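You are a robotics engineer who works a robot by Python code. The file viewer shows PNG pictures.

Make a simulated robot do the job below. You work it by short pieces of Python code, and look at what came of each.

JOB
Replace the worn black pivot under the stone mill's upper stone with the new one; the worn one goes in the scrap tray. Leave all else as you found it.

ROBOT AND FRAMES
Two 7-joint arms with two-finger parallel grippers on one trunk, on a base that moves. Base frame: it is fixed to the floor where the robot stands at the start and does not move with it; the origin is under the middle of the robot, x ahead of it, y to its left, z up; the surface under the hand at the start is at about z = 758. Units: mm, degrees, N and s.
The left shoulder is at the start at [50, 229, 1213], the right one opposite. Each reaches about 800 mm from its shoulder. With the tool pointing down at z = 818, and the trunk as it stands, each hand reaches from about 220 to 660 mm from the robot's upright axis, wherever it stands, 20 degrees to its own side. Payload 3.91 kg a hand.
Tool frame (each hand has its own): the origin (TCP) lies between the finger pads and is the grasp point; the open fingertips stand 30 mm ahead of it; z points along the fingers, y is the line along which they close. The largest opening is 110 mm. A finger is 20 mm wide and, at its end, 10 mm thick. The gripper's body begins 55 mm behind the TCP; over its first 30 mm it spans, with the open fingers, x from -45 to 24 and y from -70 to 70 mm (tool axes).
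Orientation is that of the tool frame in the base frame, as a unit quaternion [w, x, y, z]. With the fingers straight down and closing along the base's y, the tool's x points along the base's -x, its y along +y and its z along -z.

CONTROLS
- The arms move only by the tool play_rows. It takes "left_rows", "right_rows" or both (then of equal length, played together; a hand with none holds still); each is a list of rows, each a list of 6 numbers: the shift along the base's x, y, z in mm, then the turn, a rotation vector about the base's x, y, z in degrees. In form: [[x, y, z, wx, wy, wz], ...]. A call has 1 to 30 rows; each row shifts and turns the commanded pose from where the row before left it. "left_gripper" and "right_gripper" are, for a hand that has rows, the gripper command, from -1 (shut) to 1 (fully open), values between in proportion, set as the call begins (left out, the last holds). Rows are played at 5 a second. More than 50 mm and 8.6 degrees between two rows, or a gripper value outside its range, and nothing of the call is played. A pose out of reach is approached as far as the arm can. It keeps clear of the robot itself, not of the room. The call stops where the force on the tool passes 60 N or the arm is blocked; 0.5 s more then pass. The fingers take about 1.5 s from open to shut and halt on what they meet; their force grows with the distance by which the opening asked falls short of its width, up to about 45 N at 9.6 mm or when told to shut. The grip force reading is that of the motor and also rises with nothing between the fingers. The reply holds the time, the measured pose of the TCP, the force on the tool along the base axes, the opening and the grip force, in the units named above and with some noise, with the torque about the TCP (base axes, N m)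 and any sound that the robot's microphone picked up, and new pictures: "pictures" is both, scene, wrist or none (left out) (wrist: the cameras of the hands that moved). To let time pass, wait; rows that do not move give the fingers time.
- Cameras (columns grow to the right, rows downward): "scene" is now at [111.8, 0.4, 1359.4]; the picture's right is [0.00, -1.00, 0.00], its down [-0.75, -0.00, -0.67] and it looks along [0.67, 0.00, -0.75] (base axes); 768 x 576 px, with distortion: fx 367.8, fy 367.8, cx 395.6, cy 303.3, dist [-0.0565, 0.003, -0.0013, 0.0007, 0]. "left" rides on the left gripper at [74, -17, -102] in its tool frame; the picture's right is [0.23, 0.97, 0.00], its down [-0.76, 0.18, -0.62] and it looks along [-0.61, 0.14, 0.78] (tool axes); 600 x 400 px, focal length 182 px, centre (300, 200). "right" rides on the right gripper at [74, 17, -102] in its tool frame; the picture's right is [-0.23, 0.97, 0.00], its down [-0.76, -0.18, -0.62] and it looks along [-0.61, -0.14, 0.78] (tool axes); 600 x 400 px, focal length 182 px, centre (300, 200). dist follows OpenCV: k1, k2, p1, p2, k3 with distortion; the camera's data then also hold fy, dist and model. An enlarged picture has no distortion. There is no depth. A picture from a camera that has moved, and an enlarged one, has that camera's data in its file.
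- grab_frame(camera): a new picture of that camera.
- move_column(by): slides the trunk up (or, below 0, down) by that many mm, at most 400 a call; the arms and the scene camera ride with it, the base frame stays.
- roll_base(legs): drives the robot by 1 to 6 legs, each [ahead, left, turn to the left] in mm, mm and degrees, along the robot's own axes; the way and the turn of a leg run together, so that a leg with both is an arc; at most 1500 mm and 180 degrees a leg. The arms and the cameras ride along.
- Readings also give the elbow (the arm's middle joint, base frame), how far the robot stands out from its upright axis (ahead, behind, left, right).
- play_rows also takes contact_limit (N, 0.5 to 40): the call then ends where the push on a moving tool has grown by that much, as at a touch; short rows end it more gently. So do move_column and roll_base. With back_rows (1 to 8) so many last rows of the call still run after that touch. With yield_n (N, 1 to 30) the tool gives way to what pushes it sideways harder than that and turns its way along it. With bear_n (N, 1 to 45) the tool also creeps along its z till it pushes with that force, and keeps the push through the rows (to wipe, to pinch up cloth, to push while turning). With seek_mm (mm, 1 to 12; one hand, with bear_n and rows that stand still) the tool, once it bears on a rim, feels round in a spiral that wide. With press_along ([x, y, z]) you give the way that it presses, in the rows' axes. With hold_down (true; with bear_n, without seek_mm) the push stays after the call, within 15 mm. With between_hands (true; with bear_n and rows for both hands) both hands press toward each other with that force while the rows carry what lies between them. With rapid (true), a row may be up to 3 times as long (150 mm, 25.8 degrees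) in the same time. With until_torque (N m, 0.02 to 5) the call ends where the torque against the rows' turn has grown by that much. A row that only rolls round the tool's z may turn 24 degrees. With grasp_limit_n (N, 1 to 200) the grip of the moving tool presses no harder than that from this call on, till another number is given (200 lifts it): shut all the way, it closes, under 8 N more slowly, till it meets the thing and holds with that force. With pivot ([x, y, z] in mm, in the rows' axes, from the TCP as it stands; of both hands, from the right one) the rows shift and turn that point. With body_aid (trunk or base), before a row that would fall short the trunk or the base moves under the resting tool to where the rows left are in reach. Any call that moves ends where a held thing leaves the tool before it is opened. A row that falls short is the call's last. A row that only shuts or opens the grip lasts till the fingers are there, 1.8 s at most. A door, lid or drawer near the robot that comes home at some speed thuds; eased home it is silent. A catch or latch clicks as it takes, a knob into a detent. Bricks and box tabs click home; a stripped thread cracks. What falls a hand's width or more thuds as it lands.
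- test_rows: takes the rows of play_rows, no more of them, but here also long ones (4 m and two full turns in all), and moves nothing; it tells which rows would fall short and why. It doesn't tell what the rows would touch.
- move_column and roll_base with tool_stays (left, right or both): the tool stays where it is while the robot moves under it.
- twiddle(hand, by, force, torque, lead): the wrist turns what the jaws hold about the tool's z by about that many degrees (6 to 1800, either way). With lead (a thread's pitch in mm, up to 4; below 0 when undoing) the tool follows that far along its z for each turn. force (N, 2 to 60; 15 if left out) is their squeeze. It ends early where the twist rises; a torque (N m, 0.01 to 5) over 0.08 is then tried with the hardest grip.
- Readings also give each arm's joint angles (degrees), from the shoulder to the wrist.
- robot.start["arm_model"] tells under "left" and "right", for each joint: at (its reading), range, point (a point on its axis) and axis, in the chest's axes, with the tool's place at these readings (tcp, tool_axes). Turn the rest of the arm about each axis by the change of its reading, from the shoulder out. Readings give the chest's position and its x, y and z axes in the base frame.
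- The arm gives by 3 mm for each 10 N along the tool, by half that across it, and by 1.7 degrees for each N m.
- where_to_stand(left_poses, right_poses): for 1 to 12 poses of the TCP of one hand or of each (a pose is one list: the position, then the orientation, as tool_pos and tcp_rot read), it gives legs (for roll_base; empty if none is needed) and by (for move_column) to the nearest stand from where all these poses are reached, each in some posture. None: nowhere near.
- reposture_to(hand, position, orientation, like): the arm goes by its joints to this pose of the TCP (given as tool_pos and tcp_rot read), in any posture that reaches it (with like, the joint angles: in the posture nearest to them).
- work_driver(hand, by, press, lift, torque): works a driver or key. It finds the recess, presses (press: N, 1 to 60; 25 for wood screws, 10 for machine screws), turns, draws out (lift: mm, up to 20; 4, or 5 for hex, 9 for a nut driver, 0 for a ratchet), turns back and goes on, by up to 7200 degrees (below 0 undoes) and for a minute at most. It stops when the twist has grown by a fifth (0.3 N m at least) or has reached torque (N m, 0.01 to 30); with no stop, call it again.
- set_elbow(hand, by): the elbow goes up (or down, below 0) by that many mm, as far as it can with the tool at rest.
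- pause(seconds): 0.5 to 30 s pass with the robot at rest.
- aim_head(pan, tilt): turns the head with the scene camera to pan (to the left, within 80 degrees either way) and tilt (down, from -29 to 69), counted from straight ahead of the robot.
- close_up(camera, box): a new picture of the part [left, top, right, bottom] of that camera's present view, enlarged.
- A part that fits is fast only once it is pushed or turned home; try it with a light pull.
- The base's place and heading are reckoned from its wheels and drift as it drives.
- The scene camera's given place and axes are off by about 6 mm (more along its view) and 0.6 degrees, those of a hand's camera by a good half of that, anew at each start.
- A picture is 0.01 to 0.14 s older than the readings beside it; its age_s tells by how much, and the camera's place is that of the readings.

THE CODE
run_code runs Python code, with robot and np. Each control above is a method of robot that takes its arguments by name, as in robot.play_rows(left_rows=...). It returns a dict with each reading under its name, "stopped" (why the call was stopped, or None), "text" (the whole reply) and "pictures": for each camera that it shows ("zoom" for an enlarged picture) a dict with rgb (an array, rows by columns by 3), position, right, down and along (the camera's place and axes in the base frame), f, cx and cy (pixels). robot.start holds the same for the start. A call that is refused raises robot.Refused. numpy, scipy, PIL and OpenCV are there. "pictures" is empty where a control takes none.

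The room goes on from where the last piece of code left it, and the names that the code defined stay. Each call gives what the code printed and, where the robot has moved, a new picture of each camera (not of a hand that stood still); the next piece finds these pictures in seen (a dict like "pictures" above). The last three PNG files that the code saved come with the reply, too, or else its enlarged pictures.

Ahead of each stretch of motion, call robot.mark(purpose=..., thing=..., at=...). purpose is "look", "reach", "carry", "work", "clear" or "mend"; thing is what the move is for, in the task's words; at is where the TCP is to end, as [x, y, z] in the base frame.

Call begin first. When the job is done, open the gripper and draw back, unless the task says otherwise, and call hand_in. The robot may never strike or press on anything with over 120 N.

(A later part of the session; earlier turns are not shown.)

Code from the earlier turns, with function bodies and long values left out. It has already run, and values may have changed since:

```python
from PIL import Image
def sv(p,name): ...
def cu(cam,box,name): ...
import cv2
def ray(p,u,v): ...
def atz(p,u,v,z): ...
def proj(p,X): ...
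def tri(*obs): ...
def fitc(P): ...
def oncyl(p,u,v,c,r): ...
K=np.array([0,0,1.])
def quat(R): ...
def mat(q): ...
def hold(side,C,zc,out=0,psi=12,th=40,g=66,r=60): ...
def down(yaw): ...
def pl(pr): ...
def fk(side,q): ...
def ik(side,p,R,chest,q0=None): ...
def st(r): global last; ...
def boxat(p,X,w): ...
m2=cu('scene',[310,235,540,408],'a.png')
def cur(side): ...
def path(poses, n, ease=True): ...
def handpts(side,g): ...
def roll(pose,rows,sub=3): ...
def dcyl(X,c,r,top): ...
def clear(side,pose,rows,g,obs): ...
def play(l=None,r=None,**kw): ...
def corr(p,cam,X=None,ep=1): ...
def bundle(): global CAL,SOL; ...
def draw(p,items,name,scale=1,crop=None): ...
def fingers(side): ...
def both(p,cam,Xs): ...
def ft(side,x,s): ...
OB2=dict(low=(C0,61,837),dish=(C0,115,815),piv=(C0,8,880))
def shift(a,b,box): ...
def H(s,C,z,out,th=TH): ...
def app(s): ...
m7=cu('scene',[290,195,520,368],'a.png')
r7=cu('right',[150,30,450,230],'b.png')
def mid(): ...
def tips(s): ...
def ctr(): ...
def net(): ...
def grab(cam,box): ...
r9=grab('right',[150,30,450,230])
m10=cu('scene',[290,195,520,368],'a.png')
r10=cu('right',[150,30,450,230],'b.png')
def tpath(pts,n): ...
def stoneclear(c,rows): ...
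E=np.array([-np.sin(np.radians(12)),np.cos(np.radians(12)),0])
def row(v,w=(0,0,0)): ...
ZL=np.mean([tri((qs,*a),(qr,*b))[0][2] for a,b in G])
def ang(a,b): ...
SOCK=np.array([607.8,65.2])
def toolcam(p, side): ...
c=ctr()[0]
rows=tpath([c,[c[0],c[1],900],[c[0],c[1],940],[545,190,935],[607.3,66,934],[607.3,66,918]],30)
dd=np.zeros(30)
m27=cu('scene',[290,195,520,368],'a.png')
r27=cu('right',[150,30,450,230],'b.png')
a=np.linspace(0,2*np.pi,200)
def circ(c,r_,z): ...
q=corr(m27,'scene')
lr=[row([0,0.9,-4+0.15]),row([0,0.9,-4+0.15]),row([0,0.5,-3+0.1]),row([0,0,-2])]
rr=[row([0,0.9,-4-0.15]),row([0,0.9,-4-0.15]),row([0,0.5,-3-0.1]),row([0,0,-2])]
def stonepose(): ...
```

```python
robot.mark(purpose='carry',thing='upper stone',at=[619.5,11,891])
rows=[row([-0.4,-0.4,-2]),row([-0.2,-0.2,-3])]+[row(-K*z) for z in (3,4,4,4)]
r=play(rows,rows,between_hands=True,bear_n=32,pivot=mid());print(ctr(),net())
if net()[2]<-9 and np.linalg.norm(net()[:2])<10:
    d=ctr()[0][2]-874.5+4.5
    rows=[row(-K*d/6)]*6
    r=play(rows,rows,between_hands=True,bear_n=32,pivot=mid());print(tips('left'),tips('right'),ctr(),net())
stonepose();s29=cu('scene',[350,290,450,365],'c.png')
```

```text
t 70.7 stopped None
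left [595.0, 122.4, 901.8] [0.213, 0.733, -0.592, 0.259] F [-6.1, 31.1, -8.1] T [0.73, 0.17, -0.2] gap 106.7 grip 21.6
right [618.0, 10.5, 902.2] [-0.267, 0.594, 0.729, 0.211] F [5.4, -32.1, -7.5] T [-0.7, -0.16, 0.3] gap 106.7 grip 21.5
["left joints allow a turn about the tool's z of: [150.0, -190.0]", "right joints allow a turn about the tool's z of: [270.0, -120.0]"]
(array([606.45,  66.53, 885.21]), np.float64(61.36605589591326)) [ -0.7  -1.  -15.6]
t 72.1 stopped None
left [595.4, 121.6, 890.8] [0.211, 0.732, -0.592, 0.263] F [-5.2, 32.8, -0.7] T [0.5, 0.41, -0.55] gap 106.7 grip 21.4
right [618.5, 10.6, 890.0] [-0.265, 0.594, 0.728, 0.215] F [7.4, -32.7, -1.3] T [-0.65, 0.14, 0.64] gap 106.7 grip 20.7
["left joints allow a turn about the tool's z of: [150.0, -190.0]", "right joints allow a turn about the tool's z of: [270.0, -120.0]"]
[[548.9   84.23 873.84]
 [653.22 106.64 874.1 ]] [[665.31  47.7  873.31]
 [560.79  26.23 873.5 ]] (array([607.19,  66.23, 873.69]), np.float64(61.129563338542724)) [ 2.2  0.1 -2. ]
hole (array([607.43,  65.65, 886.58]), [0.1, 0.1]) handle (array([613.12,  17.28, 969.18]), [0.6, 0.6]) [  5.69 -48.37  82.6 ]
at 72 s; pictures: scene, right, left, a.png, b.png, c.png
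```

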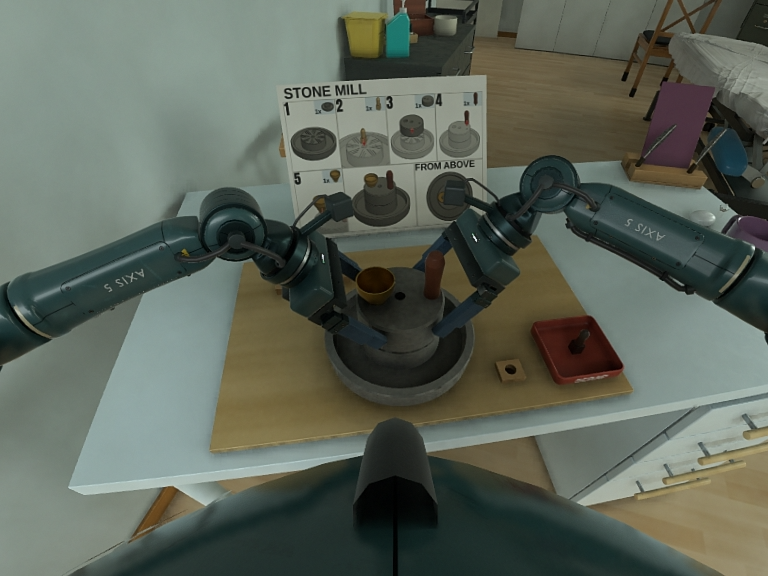

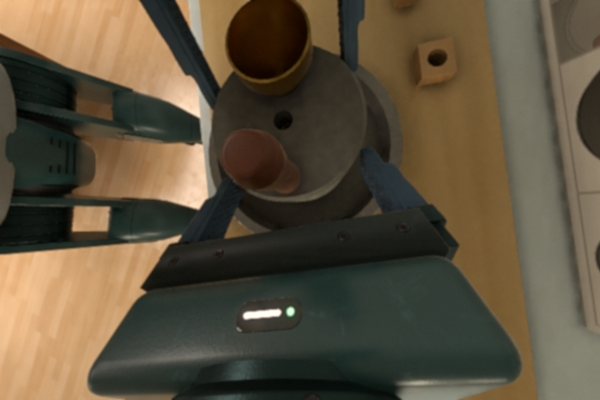

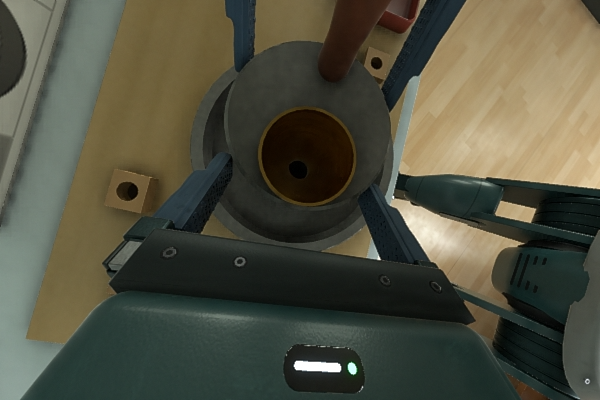

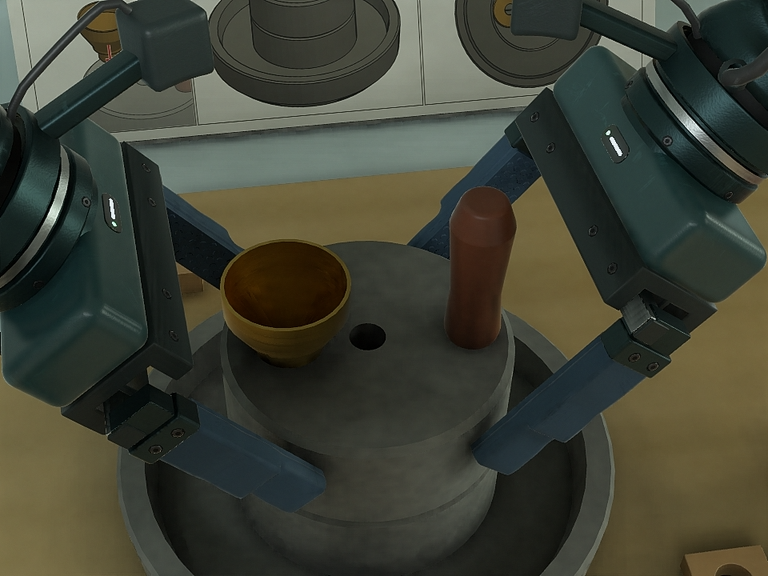

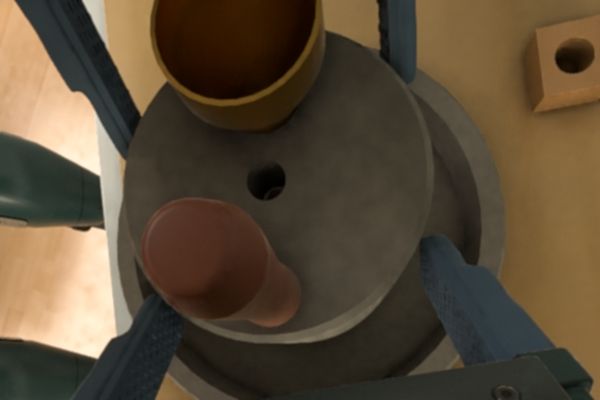

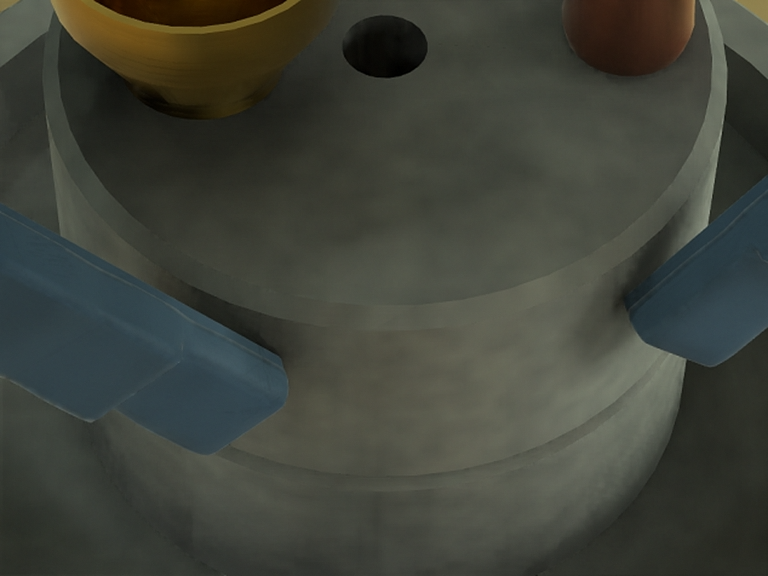

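```python
steps=[(4,0),(5,0),(6,0),(9,3),(14,12),(18,20),(18,24),(14,22),(8,14)]
lr=[row(E*a+K*b) for a,b in steps];rr=[row(-E*a+K*b) for a,b in steps]
robot.mark(purpose='clear',thing='upper stone',at=[float(x) for x in cur('right')[0]+np.array(rr)[:,:3].sum(0)+9*E])
r=play(lr,rr,left_gripper=1,right_gripper=1)
f1=cu('scene',[310,235,540,408],'a.png');f2=cu('scene',[490,300,640,412],'b.png')
Image.fromarray(np.hstack([np.array(m2['rgb'])[:,:560],np.array(f1['rgb'])[:,:560]]).astype(np.uint8)).save('a.png')
```

```text
t 74.4 stopped None
left [573.6, 203.6, 988.6] [0.225, 0.726, -0.587, 0.28] F [0.0, -1.1, 0.5] T [0.04, 0.05, 0.0] gap 110.1 grip 0.1
right [633.0, -68.1, 987.8] [-0.281, 0.586, 0.726, 0.225] F [-0.9, 0.2, 0.3] T [0.0, -0.02, 0.0] gap 110.2 grip 0.0
["left joints allow a turn about the tool's z of: [150.0, -190.0]", "right joints allow a turn about the tool's z of: [240.0, -110.0]"]
at 74 s; pictures: scene, right, left, b.png, a.png
```

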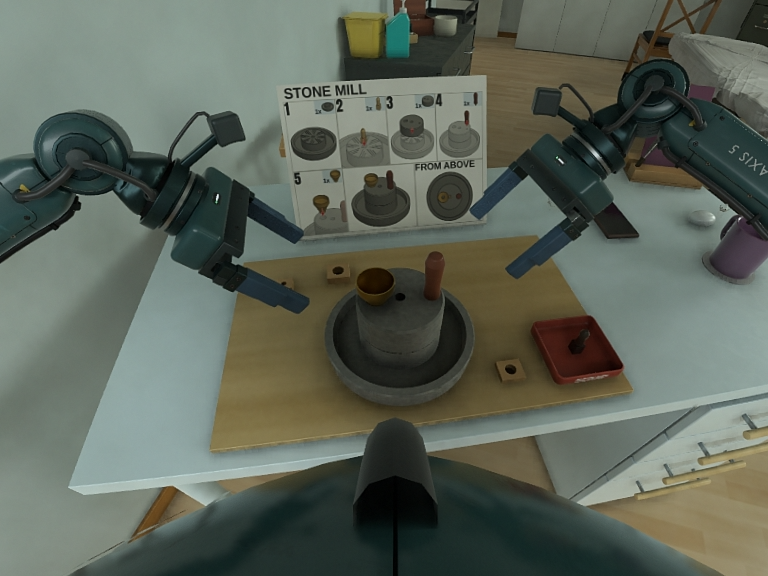

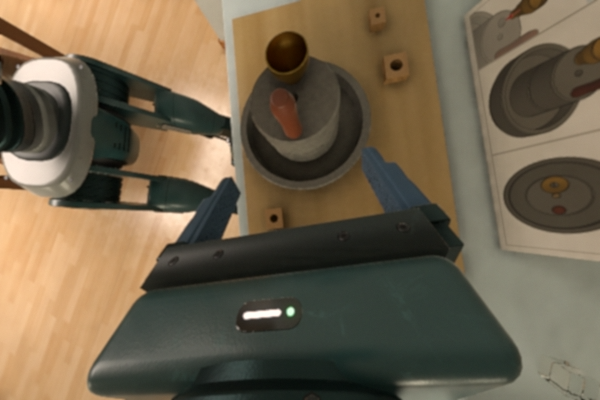

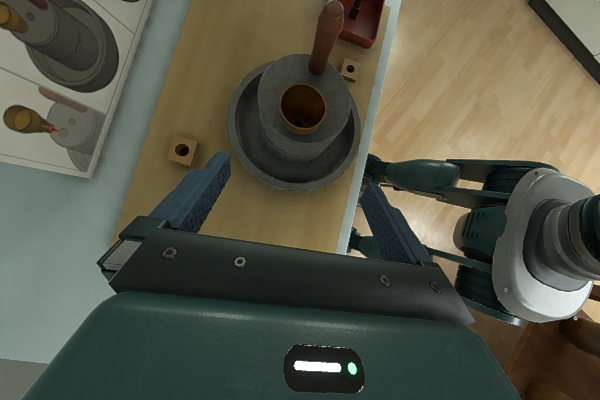

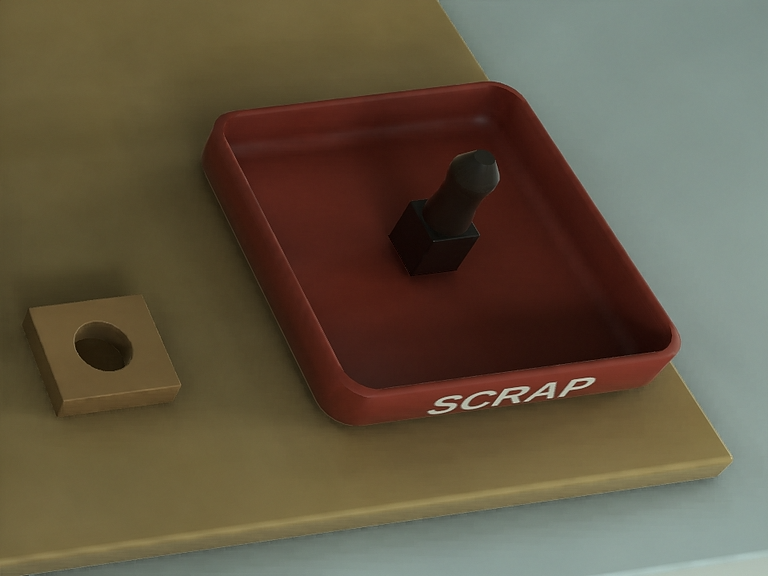

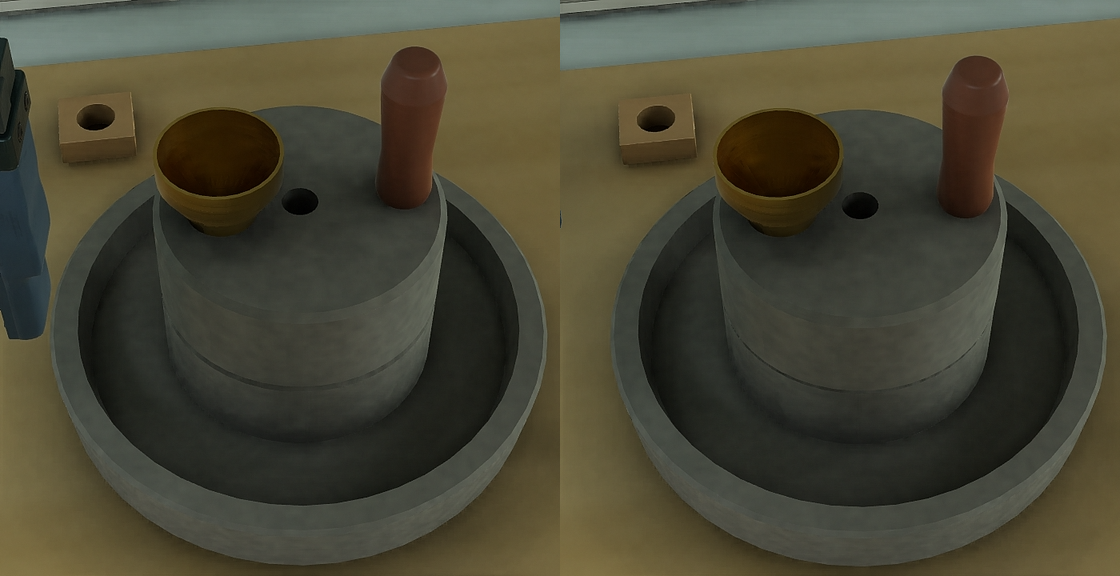

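Request:
hand_in()

```text
Handed in.
```

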